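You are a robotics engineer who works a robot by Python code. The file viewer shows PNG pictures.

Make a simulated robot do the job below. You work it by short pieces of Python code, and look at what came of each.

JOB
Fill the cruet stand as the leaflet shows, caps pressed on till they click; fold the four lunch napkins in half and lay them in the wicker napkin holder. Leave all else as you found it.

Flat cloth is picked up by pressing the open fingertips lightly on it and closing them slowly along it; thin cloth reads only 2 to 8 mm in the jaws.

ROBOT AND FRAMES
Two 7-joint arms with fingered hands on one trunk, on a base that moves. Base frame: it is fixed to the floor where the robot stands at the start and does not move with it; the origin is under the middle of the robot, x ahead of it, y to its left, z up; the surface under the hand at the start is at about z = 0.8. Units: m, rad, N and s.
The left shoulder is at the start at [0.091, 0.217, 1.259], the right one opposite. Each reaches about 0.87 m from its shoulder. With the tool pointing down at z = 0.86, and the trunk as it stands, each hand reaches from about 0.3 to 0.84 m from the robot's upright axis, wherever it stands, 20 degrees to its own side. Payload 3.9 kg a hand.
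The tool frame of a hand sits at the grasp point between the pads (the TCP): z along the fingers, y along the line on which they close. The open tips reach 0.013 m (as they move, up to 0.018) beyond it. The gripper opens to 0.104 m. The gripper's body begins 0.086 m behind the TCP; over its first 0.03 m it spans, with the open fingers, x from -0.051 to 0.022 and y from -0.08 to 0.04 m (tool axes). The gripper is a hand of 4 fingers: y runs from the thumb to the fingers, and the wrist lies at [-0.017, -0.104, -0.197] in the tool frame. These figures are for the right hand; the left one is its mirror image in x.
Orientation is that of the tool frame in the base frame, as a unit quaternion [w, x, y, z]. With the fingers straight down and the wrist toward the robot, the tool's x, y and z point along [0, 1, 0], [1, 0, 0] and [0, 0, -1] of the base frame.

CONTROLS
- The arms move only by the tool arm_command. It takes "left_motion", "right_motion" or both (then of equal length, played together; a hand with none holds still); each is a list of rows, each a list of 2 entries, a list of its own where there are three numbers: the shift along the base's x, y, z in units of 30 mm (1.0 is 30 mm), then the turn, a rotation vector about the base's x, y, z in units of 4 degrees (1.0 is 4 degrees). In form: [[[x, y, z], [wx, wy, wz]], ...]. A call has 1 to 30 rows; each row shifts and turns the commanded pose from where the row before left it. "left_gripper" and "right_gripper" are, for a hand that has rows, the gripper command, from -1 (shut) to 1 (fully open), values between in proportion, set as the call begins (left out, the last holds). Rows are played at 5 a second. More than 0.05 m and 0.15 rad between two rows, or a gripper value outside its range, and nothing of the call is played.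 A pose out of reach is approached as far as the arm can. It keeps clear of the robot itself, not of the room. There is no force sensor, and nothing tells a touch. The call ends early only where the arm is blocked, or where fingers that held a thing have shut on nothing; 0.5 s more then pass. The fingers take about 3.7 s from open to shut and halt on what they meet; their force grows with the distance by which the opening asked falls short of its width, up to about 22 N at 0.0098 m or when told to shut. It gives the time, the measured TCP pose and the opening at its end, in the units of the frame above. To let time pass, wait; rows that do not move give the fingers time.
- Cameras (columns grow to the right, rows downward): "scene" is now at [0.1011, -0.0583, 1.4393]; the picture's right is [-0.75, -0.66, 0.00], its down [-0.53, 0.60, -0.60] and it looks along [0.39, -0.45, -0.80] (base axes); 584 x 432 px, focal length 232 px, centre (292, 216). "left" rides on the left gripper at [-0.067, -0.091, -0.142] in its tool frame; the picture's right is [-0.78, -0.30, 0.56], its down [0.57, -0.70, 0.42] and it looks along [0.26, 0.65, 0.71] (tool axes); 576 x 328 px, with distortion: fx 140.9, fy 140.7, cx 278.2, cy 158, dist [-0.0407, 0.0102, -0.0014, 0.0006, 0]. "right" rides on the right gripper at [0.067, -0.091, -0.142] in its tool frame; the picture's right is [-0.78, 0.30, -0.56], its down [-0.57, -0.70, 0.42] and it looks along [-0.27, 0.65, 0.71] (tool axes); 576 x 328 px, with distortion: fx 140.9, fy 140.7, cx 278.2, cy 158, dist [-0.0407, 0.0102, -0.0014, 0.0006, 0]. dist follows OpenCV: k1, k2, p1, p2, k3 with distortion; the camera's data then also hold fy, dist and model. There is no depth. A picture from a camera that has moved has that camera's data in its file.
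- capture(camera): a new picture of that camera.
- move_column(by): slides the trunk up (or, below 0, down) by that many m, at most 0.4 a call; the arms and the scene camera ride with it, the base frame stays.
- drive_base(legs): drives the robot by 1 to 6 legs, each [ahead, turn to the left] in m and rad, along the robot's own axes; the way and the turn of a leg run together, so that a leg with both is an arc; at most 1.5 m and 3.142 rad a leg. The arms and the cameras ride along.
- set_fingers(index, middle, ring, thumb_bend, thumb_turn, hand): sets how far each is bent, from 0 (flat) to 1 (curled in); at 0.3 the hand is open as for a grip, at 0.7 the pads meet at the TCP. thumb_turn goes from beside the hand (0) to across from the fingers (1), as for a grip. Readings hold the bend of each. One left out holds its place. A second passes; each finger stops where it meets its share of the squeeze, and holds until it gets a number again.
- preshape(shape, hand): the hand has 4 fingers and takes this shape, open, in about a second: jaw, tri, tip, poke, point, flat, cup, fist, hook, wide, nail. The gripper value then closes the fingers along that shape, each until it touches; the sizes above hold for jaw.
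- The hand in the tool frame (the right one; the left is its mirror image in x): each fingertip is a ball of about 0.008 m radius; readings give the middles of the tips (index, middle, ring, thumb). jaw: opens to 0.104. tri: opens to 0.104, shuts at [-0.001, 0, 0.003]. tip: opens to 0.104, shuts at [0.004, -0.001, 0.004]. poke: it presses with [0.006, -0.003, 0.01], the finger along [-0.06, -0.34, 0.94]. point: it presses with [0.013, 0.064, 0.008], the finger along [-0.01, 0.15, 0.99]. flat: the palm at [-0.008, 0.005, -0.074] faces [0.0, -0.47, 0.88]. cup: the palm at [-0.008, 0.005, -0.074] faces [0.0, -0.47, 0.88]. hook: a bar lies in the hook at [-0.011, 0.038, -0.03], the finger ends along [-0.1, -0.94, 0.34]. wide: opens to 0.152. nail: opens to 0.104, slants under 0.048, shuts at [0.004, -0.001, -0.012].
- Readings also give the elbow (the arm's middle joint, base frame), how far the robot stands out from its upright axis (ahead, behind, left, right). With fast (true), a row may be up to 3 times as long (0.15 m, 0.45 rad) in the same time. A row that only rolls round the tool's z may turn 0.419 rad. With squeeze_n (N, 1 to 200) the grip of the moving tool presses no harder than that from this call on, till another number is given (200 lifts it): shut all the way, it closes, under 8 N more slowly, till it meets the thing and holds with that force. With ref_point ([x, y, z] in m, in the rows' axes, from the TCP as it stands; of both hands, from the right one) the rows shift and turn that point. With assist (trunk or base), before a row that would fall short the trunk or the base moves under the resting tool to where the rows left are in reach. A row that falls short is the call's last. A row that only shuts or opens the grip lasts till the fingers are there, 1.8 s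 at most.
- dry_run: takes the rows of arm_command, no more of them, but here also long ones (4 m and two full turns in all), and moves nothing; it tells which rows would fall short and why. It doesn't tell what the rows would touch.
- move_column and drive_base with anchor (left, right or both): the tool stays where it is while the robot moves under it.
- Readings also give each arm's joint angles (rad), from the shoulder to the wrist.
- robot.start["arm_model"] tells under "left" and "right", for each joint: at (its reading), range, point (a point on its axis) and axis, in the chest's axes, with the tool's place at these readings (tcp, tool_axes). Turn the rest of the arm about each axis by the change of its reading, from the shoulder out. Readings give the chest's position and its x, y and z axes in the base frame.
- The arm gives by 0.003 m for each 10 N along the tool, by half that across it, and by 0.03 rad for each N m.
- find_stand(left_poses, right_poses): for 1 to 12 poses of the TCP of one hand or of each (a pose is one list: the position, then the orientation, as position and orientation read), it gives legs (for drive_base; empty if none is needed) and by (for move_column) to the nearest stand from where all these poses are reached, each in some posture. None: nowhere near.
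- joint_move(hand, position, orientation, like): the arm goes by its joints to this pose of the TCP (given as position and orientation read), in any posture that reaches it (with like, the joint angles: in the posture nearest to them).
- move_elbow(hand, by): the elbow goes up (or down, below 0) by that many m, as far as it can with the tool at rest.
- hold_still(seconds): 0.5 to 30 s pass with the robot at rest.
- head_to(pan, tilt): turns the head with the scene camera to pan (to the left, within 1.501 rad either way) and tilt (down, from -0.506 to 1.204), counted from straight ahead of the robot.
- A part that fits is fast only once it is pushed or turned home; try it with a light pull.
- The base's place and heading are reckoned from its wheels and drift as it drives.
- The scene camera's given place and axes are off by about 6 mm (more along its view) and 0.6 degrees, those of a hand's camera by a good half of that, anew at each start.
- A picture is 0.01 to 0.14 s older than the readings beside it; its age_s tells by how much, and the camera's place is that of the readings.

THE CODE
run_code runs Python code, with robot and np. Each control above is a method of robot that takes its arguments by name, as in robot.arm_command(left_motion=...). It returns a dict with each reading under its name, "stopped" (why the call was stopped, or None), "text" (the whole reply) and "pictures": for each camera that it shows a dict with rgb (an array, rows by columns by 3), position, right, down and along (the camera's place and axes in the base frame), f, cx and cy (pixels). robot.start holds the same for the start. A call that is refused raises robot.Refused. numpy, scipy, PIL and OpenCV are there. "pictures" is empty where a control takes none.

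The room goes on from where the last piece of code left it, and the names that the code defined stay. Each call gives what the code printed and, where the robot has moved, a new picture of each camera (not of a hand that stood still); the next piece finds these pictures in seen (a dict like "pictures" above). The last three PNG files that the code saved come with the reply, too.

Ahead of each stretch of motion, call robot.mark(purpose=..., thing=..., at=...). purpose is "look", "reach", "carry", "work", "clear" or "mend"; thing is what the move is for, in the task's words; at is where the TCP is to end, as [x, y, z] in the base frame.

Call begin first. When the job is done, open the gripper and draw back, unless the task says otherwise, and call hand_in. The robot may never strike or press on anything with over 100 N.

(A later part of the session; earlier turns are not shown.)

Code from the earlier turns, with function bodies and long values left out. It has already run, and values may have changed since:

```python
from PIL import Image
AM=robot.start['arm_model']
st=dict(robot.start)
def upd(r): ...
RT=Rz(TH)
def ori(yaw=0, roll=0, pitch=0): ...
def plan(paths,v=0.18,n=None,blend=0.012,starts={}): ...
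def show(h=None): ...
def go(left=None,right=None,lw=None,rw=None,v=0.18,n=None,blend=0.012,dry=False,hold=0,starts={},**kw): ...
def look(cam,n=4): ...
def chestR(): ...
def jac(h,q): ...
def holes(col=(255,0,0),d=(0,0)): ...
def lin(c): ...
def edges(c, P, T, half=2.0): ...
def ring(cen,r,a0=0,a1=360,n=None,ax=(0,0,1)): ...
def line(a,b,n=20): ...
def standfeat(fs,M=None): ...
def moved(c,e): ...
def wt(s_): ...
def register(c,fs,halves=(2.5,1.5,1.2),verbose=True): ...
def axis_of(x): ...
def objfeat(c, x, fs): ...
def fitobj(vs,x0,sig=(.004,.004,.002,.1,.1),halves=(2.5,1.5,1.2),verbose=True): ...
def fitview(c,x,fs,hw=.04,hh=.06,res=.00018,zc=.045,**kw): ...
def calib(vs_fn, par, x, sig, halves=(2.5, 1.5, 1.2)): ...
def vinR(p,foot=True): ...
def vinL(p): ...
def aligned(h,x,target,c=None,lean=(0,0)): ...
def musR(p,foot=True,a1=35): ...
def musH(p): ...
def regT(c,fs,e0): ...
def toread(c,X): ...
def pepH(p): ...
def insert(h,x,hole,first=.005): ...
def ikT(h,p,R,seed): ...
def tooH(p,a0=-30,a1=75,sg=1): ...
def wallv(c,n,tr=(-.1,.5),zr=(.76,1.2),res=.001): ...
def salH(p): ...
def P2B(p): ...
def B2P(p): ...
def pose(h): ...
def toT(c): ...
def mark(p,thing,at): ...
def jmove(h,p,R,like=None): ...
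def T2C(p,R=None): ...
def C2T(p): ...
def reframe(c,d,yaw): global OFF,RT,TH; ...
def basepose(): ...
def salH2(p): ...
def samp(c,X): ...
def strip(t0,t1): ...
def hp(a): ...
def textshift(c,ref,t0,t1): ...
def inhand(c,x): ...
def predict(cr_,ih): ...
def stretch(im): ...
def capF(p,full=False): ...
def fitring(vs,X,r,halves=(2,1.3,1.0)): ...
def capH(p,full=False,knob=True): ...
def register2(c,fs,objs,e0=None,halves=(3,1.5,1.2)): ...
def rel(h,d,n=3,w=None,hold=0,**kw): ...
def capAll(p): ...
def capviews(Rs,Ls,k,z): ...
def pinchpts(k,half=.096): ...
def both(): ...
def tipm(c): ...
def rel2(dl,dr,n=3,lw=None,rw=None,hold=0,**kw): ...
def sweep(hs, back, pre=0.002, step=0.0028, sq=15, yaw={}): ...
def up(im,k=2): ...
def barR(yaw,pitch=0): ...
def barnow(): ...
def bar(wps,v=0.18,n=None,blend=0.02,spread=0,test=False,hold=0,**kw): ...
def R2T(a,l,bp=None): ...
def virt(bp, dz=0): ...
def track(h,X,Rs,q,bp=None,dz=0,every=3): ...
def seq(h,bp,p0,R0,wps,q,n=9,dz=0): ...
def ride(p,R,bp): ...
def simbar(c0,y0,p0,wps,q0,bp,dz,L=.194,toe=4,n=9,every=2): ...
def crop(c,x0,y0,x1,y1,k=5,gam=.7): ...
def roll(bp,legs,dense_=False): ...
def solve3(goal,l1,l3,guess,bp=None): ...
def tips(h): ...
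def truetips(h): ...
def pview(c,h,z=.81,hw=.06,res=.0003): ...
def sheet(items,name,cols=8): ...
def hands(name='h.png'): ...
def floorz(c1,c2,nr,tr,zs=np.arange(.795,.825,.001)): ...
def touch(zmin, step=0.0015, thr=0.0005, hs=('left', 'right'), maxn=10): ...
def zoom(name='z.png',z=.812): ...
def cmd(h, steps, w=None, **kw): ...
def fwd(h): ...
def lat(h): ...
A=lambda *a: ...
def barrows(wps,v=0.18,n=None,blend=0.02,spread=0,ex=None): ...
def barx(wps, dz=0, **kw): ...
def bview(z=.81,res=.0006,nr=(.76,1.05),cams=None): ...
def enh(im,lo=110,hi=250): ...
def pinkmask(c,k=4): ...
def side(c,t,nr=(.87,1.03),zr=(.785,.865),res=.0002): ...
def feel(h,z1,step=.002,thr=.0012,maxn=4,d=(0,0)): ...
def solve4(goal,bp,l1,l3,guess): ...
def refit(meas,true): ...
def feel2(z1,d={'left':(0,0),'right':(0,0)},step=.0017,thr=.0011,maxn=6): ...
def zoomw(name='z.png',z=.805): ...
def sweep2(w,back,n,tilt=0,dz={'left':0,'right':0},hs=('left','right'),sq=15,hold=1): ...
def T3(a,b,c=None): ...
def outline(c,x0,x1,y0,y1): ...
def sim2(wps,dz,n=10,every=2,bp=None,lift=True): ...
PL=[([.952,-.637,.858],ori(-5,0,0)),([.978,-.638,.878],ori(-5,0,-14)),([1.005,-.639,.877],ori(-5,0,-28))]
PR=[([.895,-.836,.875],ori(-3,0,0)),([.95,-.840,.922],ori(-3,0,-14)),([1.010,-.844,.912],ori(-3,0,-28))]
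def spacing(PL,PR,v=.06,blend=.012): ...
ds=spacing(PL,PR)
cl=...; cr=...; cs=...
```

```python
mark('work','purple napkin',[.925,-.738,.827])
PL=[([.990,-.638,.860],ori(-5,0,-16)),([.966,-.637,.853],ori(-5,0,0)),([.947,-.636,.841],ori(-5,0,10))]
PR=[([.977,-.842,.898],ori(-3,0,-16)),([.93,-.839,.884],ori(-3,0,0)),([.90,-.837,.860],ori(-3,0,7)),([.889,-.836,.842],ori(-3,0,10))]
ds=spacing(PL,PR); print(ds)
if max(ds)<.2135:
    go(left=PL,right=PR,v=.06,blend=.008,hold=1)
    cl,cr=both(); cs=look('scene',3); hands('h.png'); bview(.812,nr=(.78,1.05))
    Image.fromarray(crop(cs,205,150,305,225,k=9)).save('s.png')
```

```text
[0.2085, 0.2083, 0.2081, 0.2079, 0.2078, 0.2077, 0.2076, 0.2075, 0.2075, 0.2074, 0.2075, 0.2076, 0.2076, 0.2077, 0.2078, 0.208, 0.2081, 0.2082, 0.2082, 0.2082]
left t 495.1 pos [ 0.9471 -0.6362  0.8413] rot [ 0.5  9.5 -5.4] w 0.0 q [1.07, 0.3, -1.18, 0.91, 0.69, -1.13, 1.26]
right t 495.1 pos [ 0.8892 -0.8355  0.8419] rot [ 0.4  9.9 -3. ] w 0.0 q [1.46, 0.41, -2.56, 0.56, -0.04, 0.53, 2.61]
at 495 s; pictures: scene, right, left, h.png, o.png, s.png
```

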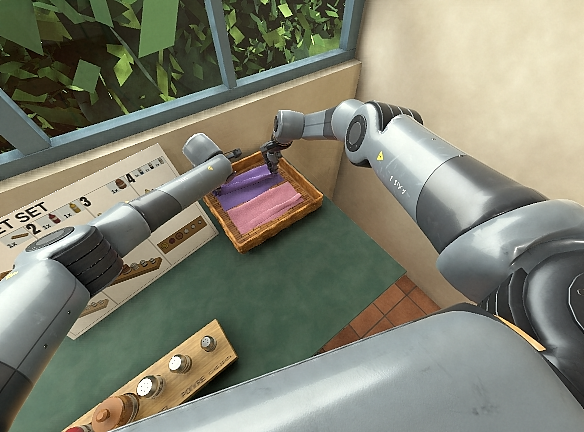

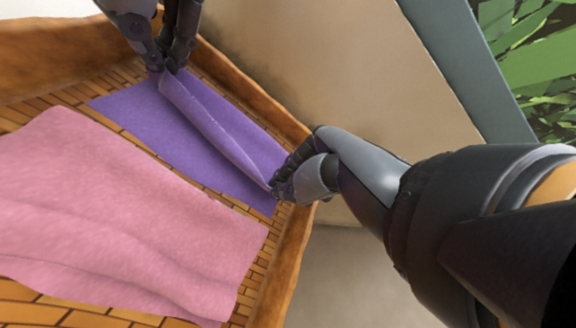

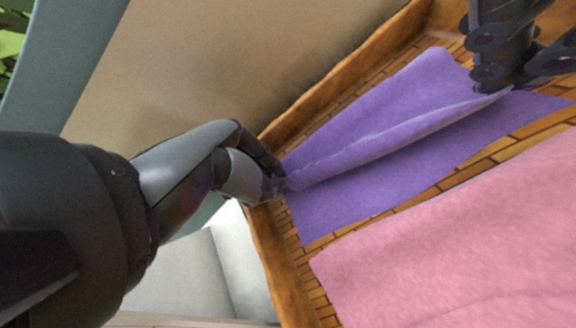

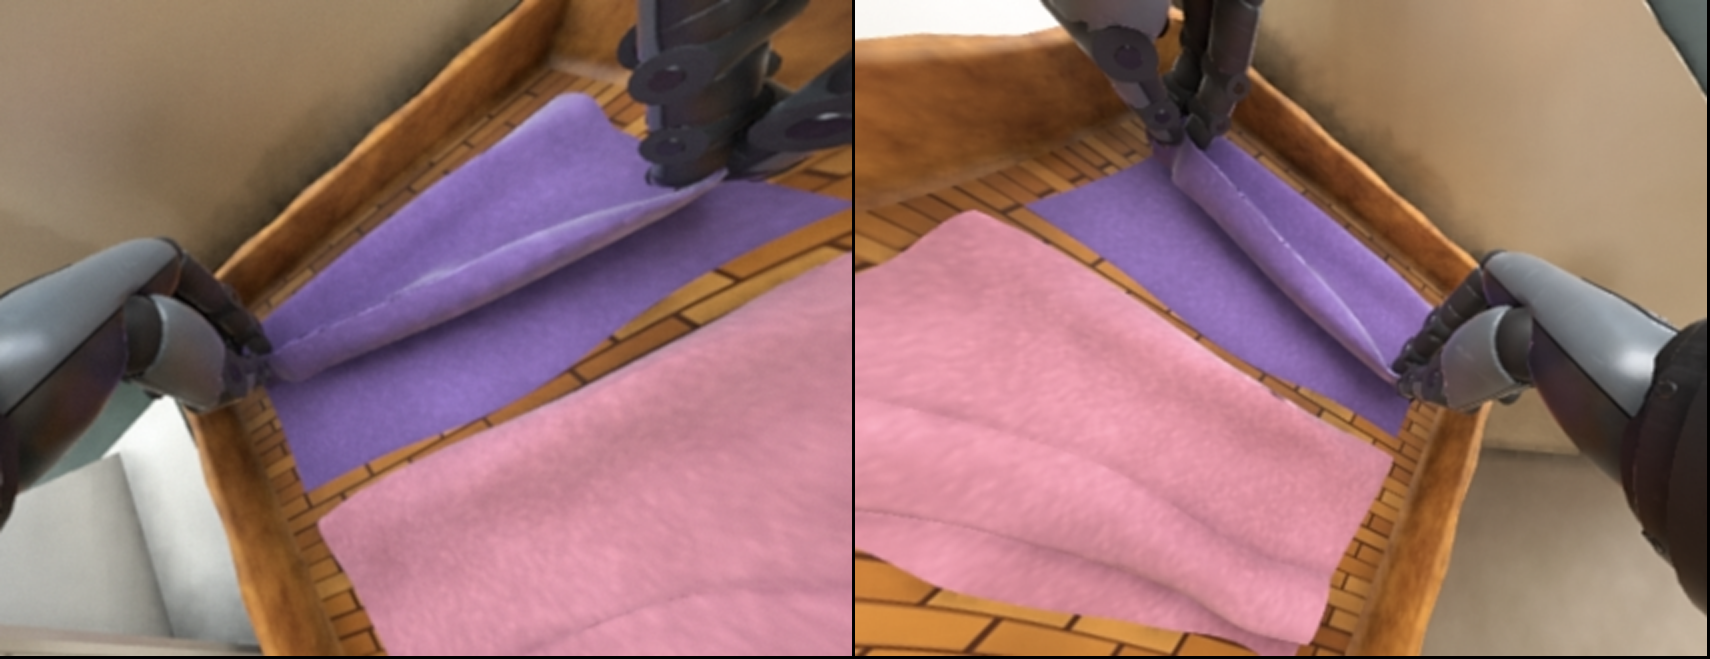

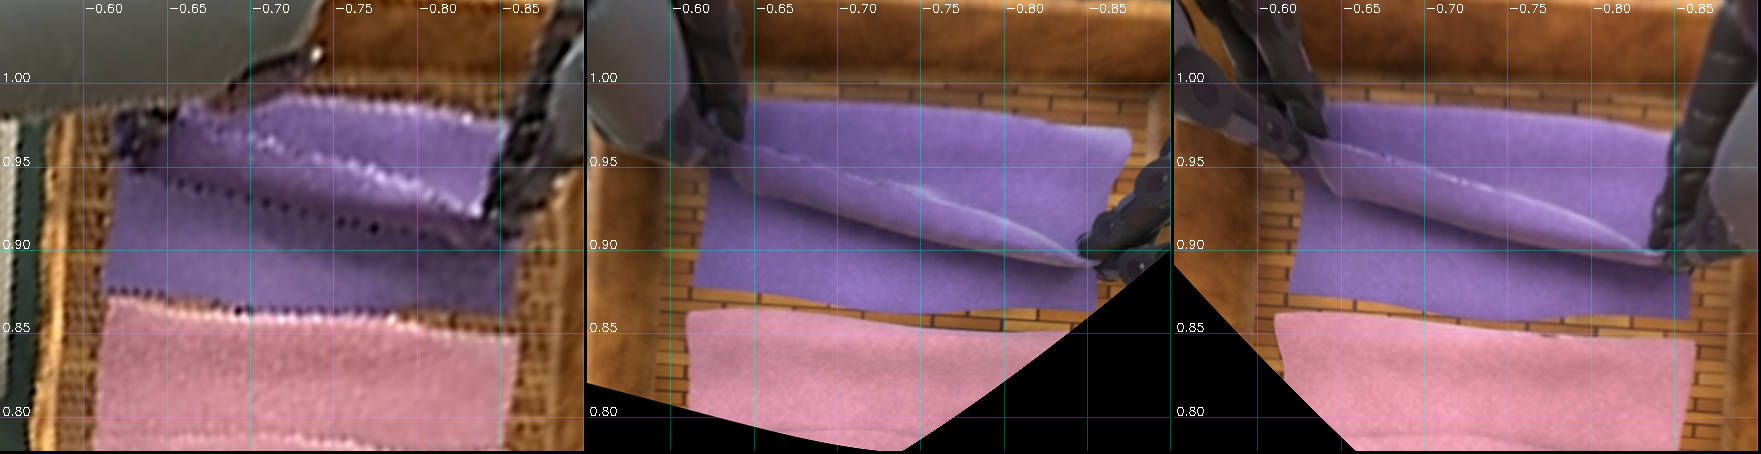

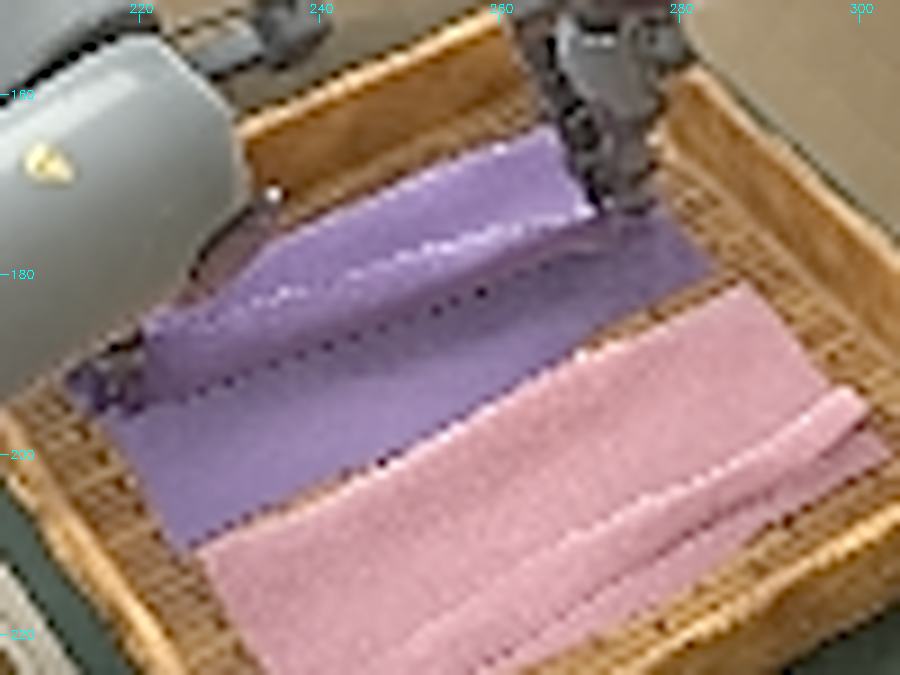

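```python
print(AM['right']['range'],st['chest position'])
PL=[([.931,-.634,.840],ori(-5,0,10)),([.941,-.633,.8285],ori(-5,0,6))]
PR=[([.875,-.835,.839],ori(-3,0,10)),([.899,-.837,.8245],ori(-3,0,6))]
print(spacing(PL,PR,.035,.003))
go(left=PL,right=PR,v=.035,blend=.003,hold=1)
cl,cr=both(); cs=look('scene',3); hands('h.png'); bview(.812,nr=(.82,1.03),res=.0005,cams=(cl,cr))
Image.fromarray(crop(cs,205,150,305,225,k=9)).save('s.png')
```

```text
[[-1.15192, 2.96706], [-0.40143, 2.56563], [-2.56563, 2.56563], [0.03491, 2.51327], [-2.86234, 2.86234], [-2.00713, 2.00713], [-3.00197, 3.00197]] [0.1059, -0.4845, 1.2424]
[0.2079, 0.2084, 0.2089, 0.2081, 0.2079, 0.2081, 0.2082, 0.2083]
left t 497.1 pos [ 0.9408 -0.6329  0.8285] rot [ 0.3  6.3 -4.9] w 0.0 q [1.02, 0.33, -1.21, 0.98, 0.59, -1.12, 1.35]
right t 497.1 pos [ 0.8986 -0.8378  0.8249] rot [ 0.1  6.2 -2.8] w 0.0 q [1.33, 0.4, -2.31, 0.43, -0.3, 0.51, 2.63]
at 498 s; pictures: scene, right, left, h.png, o.png, s.png
```

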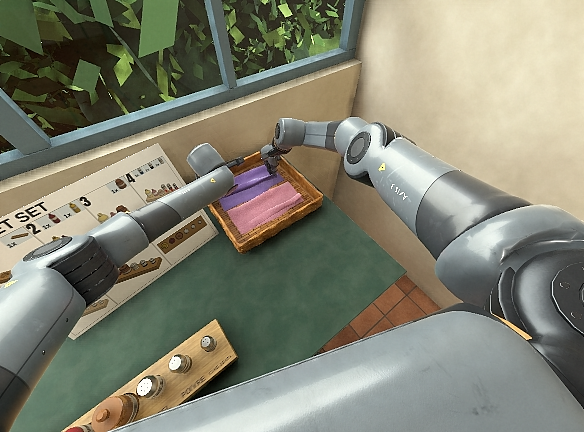

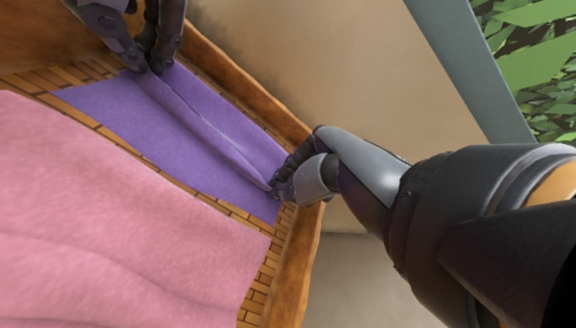

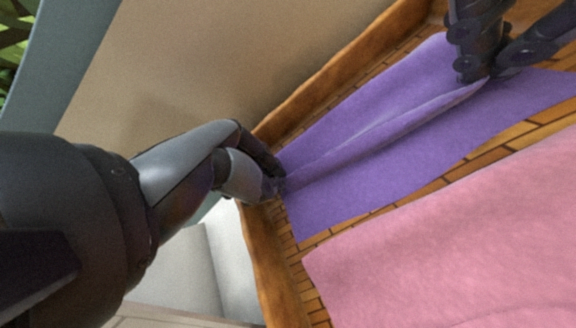

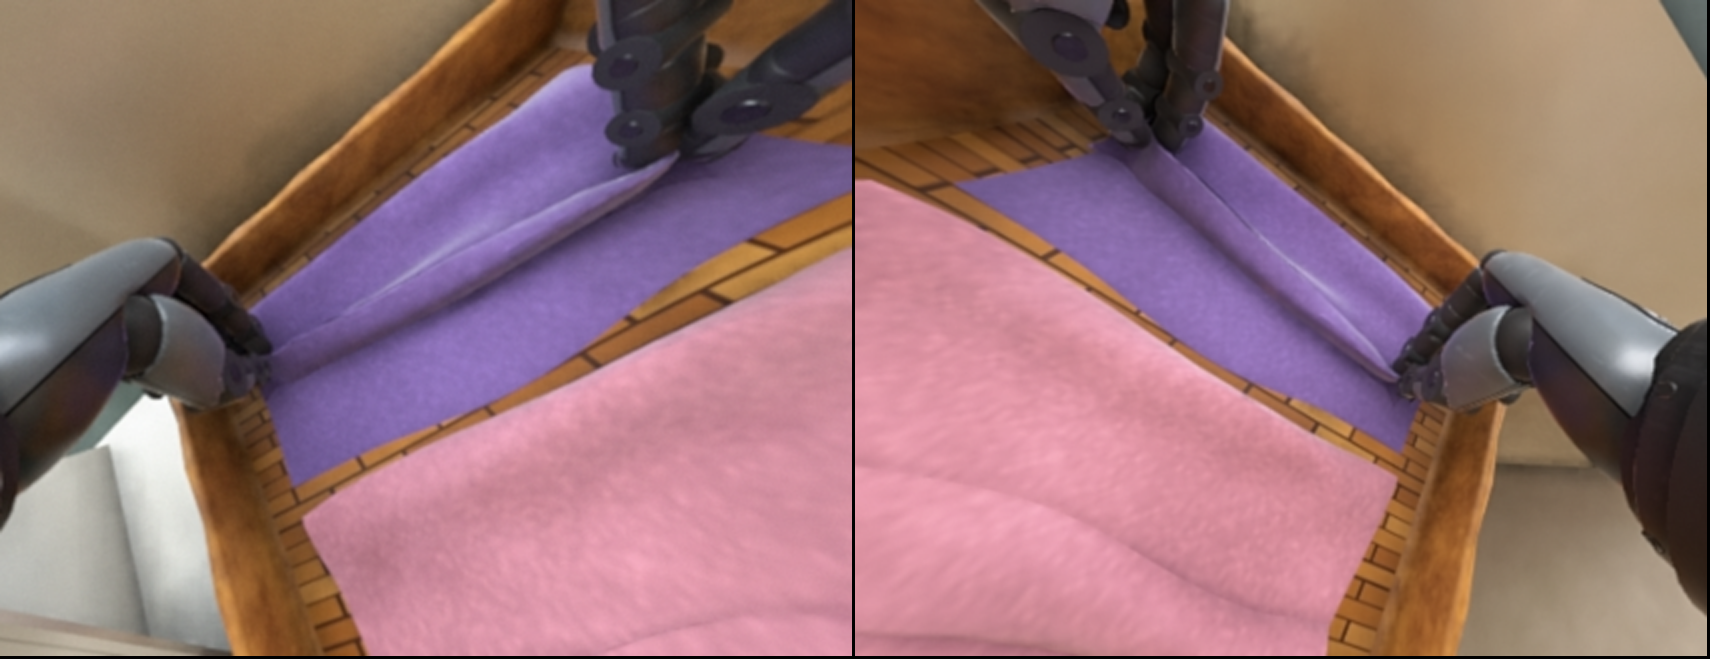

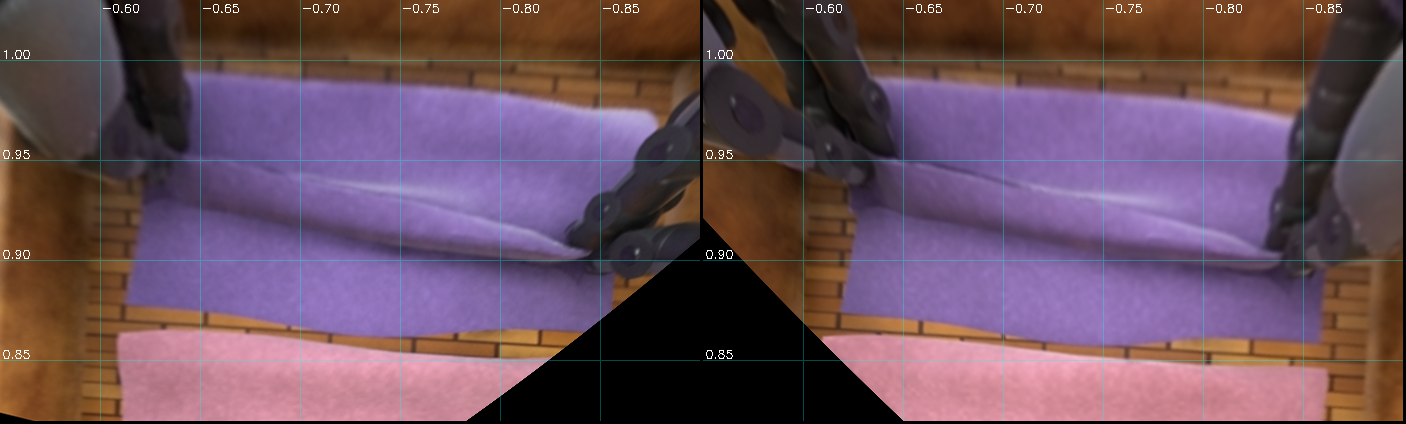

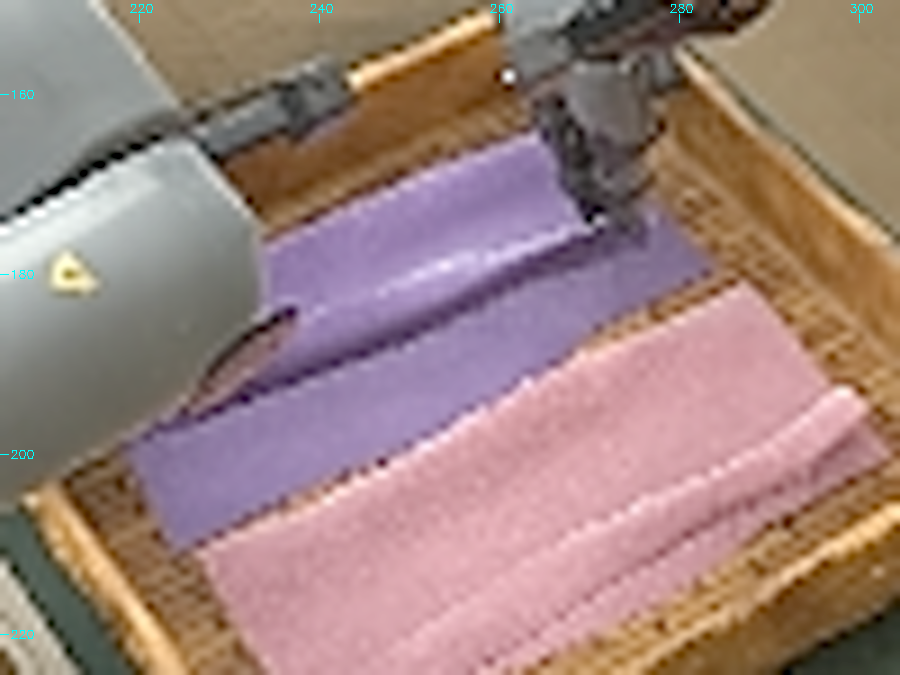

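```python
mark('work','purple napkin',[.956,-.634,.827])
PL=[([.956,-.6335,.8275],ori(-5,0,0))]
PR=[([.913,-.838,.8225],ori(-3,0,2))]
go(left=PL,right=PR,lw=.032,n=6,hold=1)
print(tips('left'),tips('right'))
cl,cr=both(); cs=look('scene',3); hands('h.png'); bview(.812,nr=(.82,1.03),res=.0005,cams=(cl,cr))
sheet([crop(cl,260,140,330,230,k=7),crop(cr,90,20,220,120,k=7)],'z2.png',2)
```

```text
left t 499.6 pos [ 0.9561 -0.6332  0.8276] rot [-0.1  0.1 -4.7] w 0.032 q [1.01, 0.33, -1.24, 0.97, 0.46, -1.07, 1.43]
right t 499.6 pos [ 0.9131 -0.8374  0.8227] rot [ 0.3  2.  -3.2] w 0.0 q [1.29, 0.38, -2.26, 0.38, -0.26, 0.45, 2.57]
[[ 0.97896286 -0.64424596  0.82349025]
 [ 0.98092721 -0.62403851  0.82375552]
 [ 0.95072952 -0.60279212  0.88155777]
 [ 0.93134964 -0.63149551  0.82482687]] [[ 0.9129959  -0.83021361  0.81934452]
 [ 0.91365265 -0.8483759   0.81851383]
 [ 0.90780718 -0.86764705  0.88725059]
 [ 0.905388   -0.8392025   0.81966025]]
at 500 s; pictures: scene, right, left, h.png, o.png, z2.png
```

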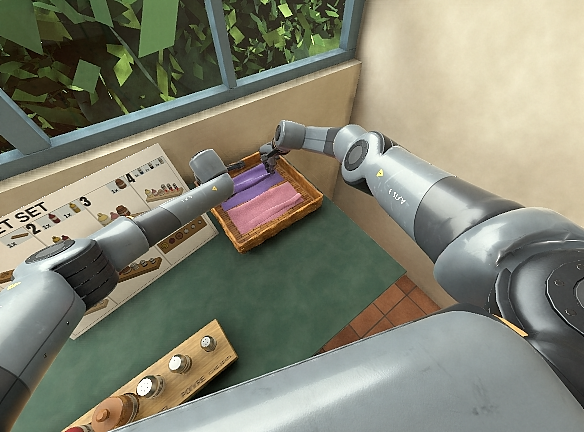

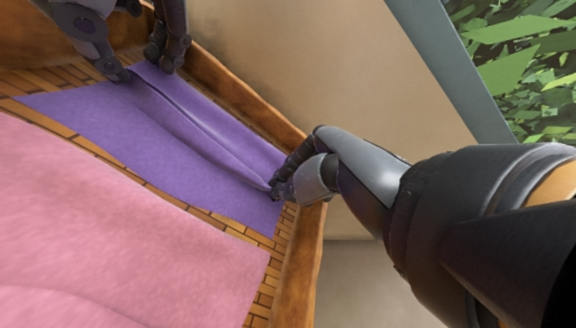

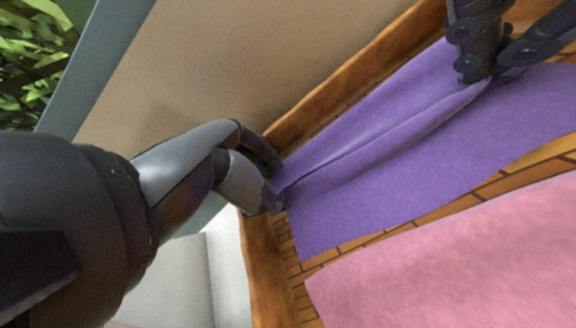

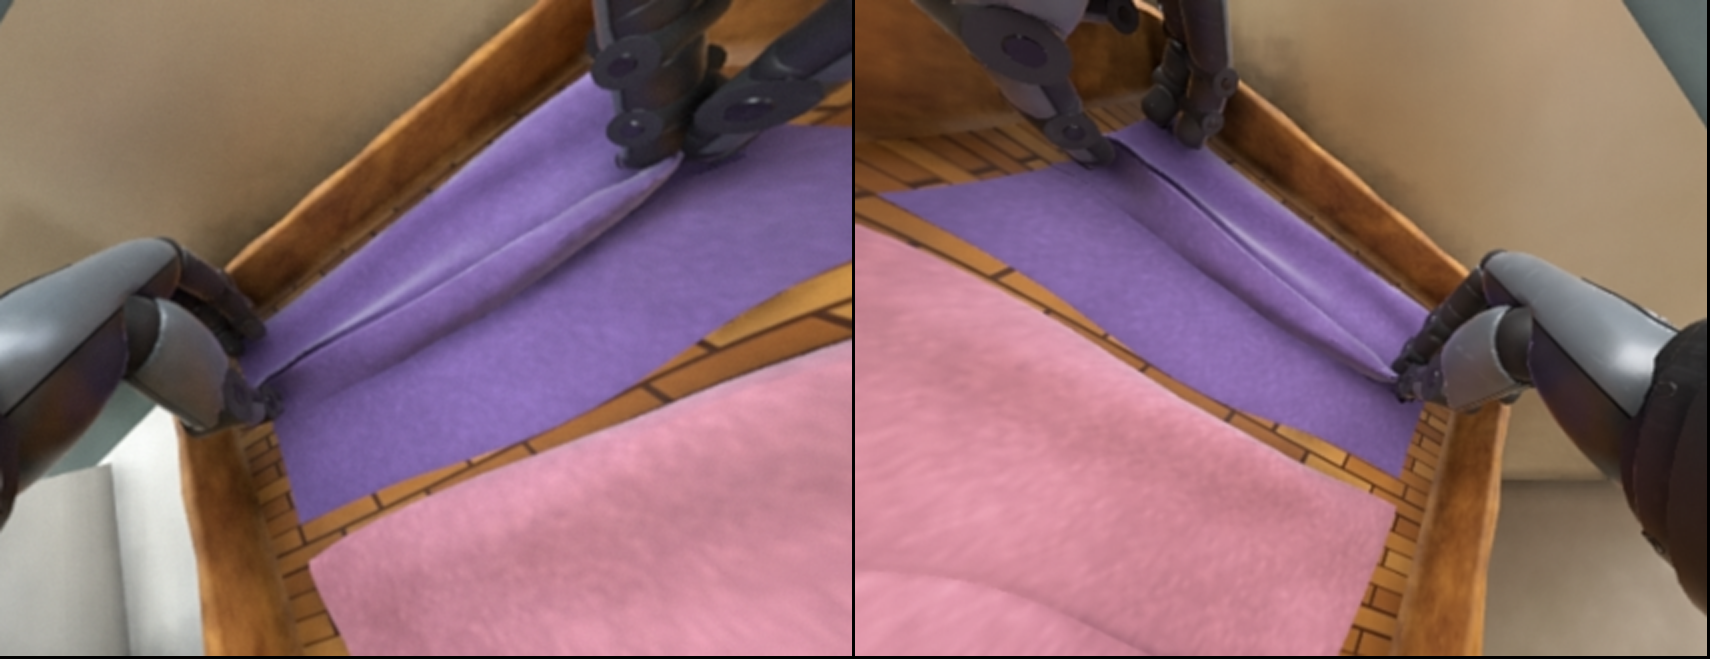

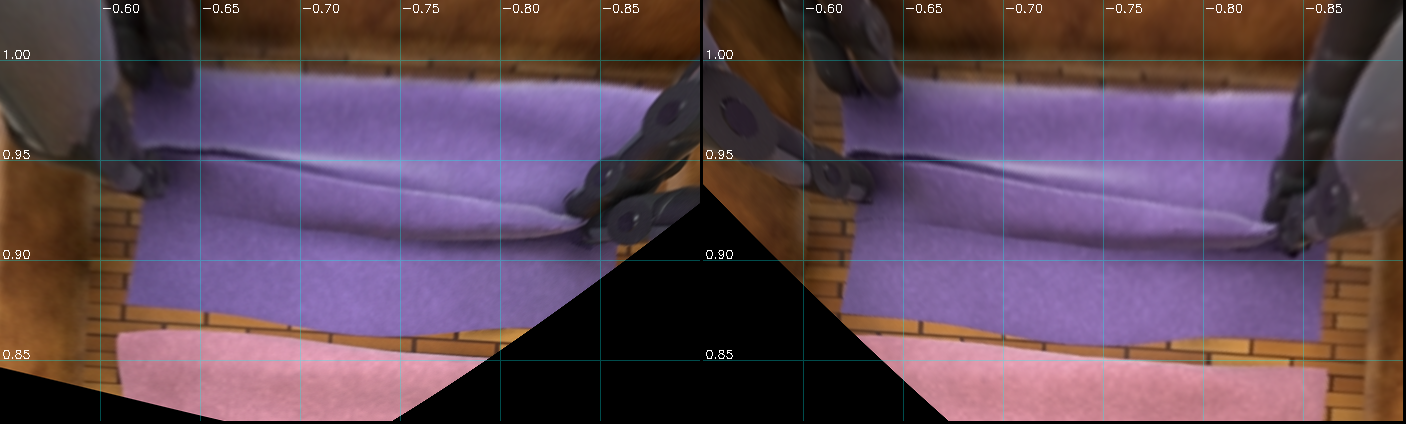

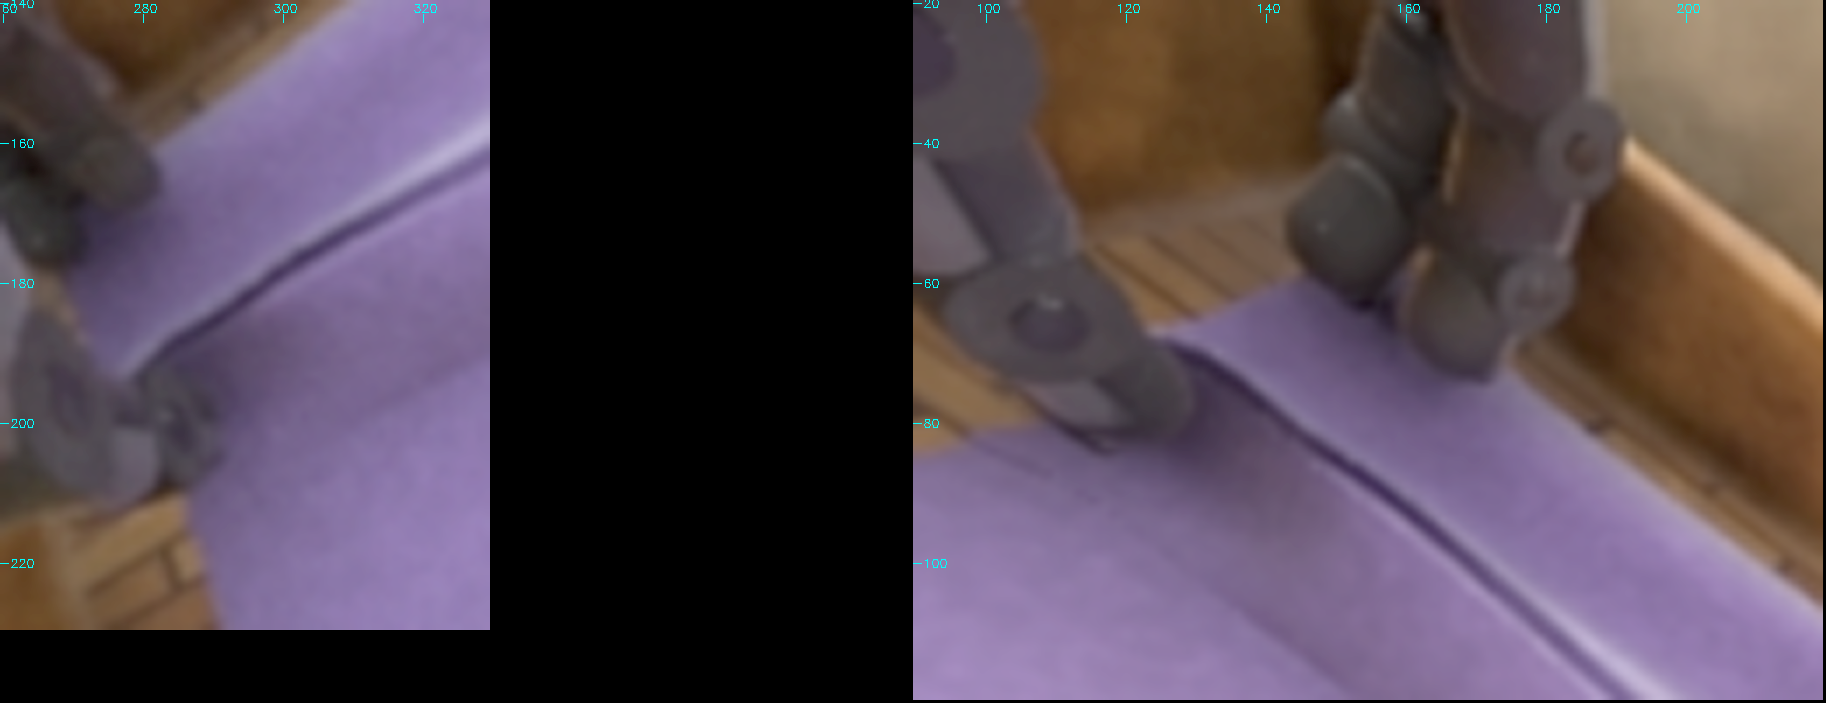

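```python
def press(h,pre=.0015,step=.0014,maxn=6,tilt=0):
    z0=pose(h)[0][2]; asked=z0
    for i in range(maxn):
        upd(robot.arm_command(**cmd(h,[([0,0,-step],lat(h)*tilt*(i==0))]))); asked-=step; zz=pose(h)[0][2]; print(h,round(zz,4),'held',round(zz-asked,4))
        if zz-asked>pre: break
    return zz-asked
mark('work','purple napkin',[.931,-.631,.823])
pre=press('left',.0012,tilt=-1.0); show('left'); print(tips('left'))
sweep2(.052,.010,4,hs=('left',),sq=15)
cl,cr=both(); hands('h.png'); bview(.812,nr=(.82,1.03),res=.0005,cams=(cl,cr))
```

```text
left 0.8266 held 0.0004
left 0.8253 held 0.0005
left 0.8243 held 0.0009
left 0.823 held 0.001
left 0.8222 held 0.0016
left t 502.0 pos [ 0.9553 -0.6333  0.8222] rot [ 0.  -1.4 -4.7] w 0.032 q [1.0, 0.32, -1.25, 0.96, 0.42, -1.06, 1.46]
[[ 0.97824261 -0.6443441   0.81866789]
 [ 0.98100241 -0.62430259  0.81841983]
 [ 0.94853056 -0.6029391   0.87602816]
 [ 0.93061038 -0.63159521  0.8187957 ]]
left t 503.4 pos [ 0.9459 -0.6321  0.8217] rot [ 0.  -1.  -4.7] w 0.0552 q [0.98, 0.34, -1.25, 1.02, 0.41, -1.09, 1.48]
[[-0.0105, 0.0342, 0.004], [0.0115, 0.0342, 0.0044], [0.0298, -0.0079, -0.054], [-0.0002, -0.0381, 0.0029]]
at 504 s; pictures: scene, left, h.png, o.png
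```

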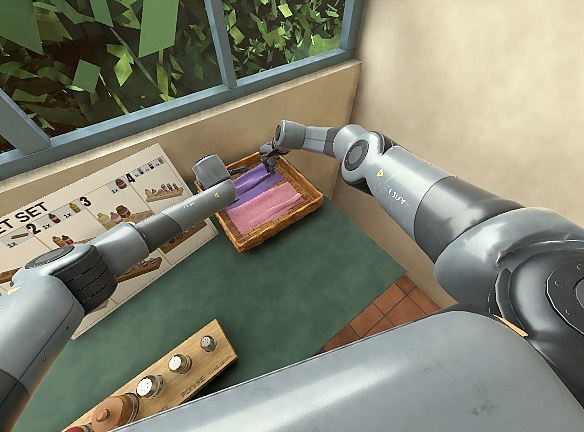

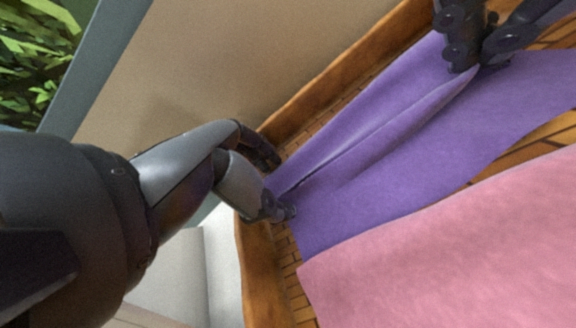

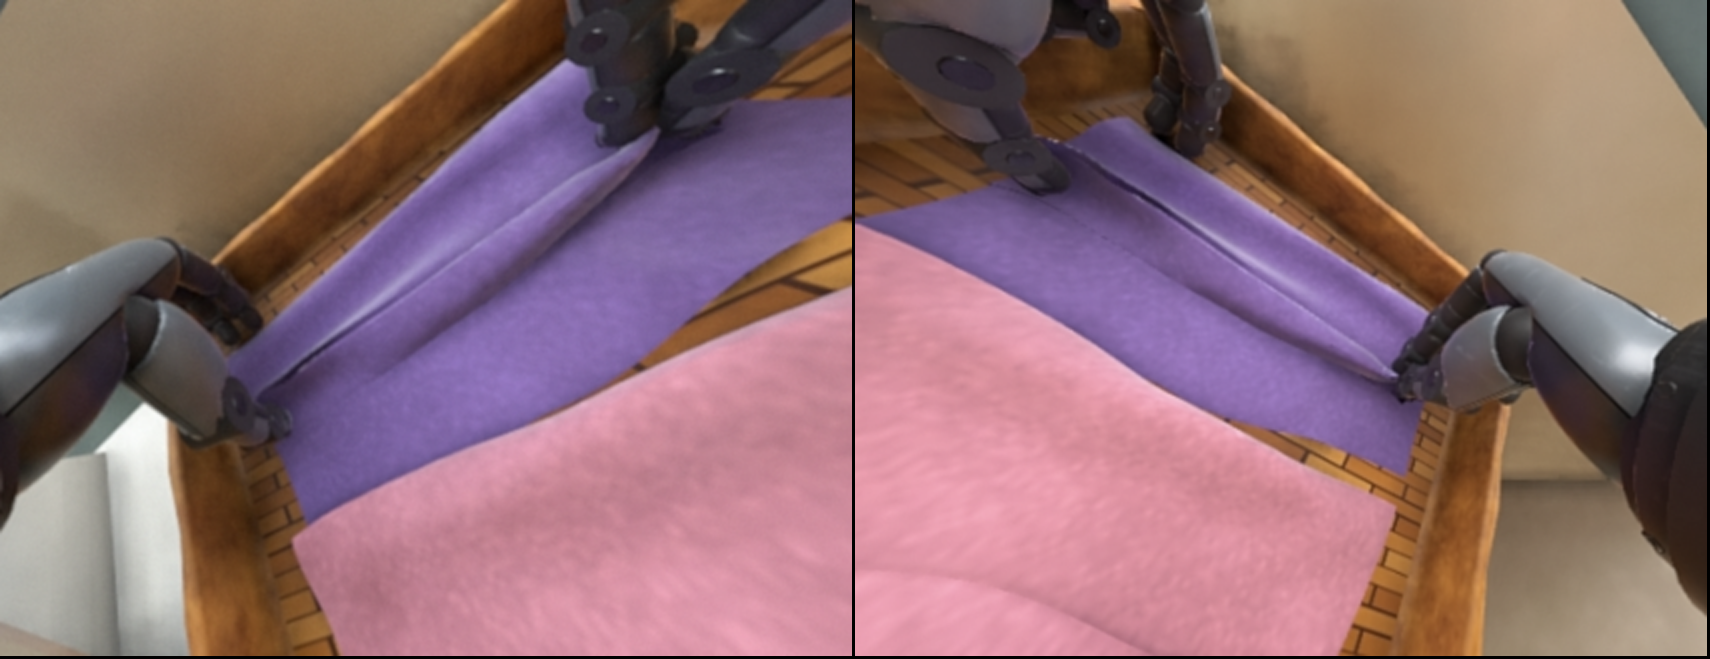

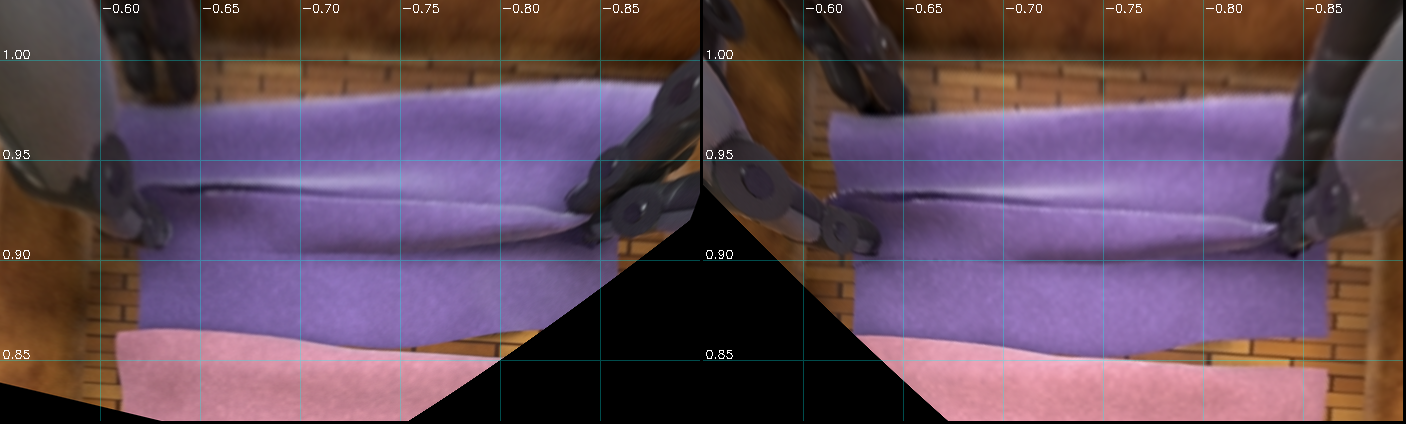

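```python
mark('mend','purple napkin',[.929,-.636,.823])
rel('left',[0,0,.011],n=2)
go(left=[([.929,-.636,.8335],ori(-5,0,-.2))],lw=.030,n=5,hold=1)
rel('left',[0,0,.8255-pose('left')[0][2]],n=2,hold=1)
pre=press('left',.0017); show('left'); print(tips('left'))
cl,cr=both(); hands('h.png'); bview(.812,nr=(.82,1.03),res=.0005,cams=(cl,cr))
```

```text
left t 506.1 pos [ 0.9293 -0.6352  0.8332] rot [-0.1 -0.3 -5.3] w 0.03 q [0.96, 0.38, -1.23, 1.13, 0.4, -1.15, 1.48]
left 0.8241 held 0.0003
left 0.8224 held -0.0
left 0.8217 held 0.0007
left 0.8216 held 0.002
left t 508.8 pos [ 0.9289 -0.6358  0.8216] rot [-0.1 -0.3 -5.3] w 0.0308 q [0.96, 0.36, -1.26, 1.09, 0.41, -1.12, 1.5]
[[ 0.95057283 -0.64704857  0.81835256]
 [ 0.95281635 -0.62706952  0.81882563]
 [ 0.92344474 -0.60529364  0.87550676]
 [ 0.90505262 -0.63320442  0.81825182]]
at 509 s; pictures: scene, left, h.png, o.png
```

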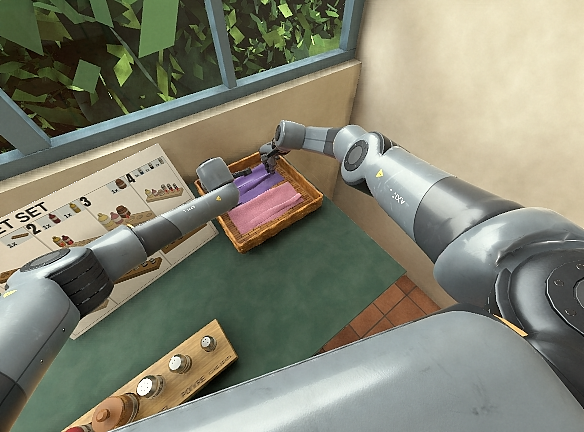

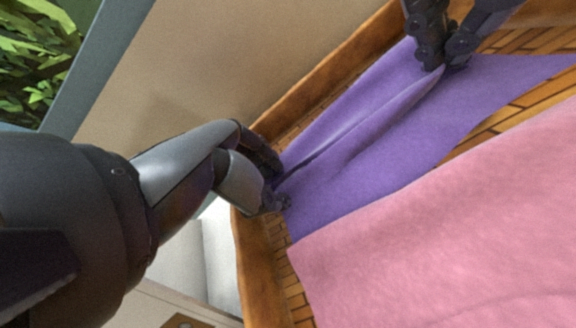

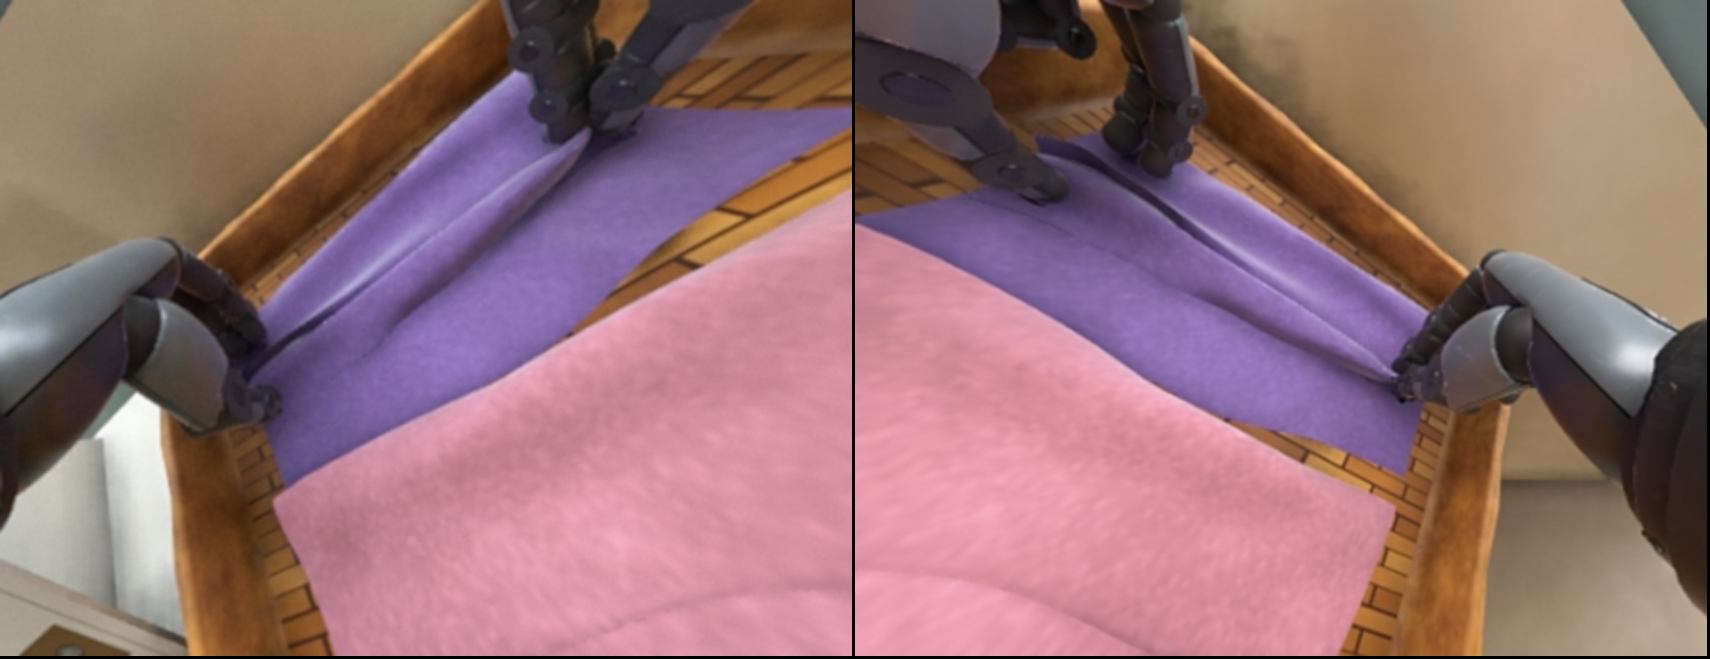

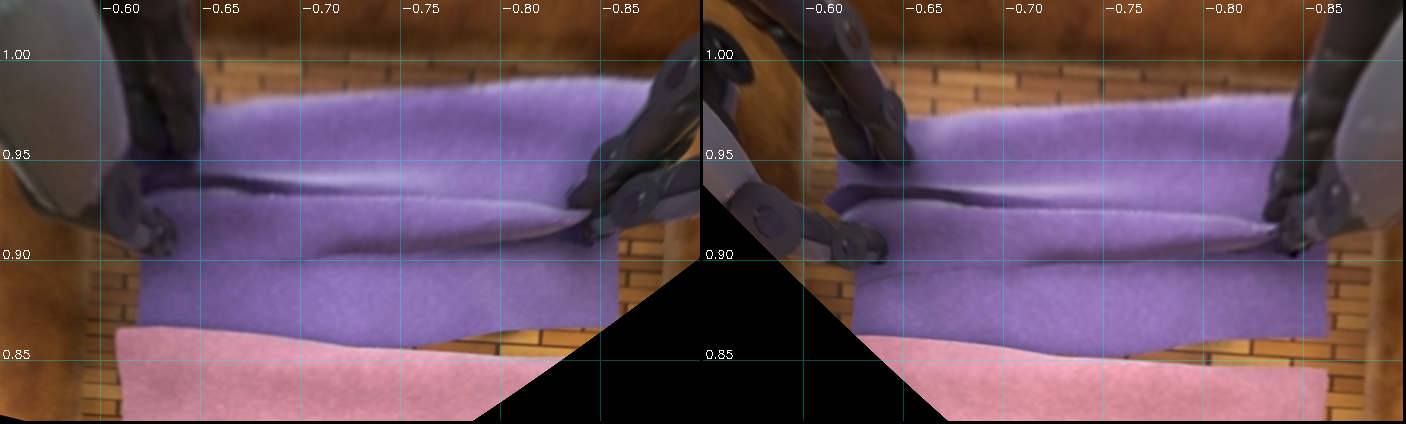

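```python
mark('work','purple napkin',[.931,-.636,.822])
sweep2(.064,-.002,6,tilt=.3,hs=('left',),sq=15)
cl,cr=both(); hands('h.png'); bview(.812,nr=(.82,1.03),res=.0005,cams=(cl,cr))
```

```text
left t 510.7 pos [ 0.9311 -0.6355  0.8214] rot [-0.3  0.  -5.3] w 0.0476 q [0.97, 0.36, -1.25, 1.08, 0.42, -1.11, 1.49]
[[-0.0099, 0.0308, 0.0035], [0.0112, 0.036, 0.0029], [0.0303, -0.006, -0.0592], [-0.0009, -0.0277, 0.0034]]
at 511 s; pictures: scene, left, h.png, o.png
```

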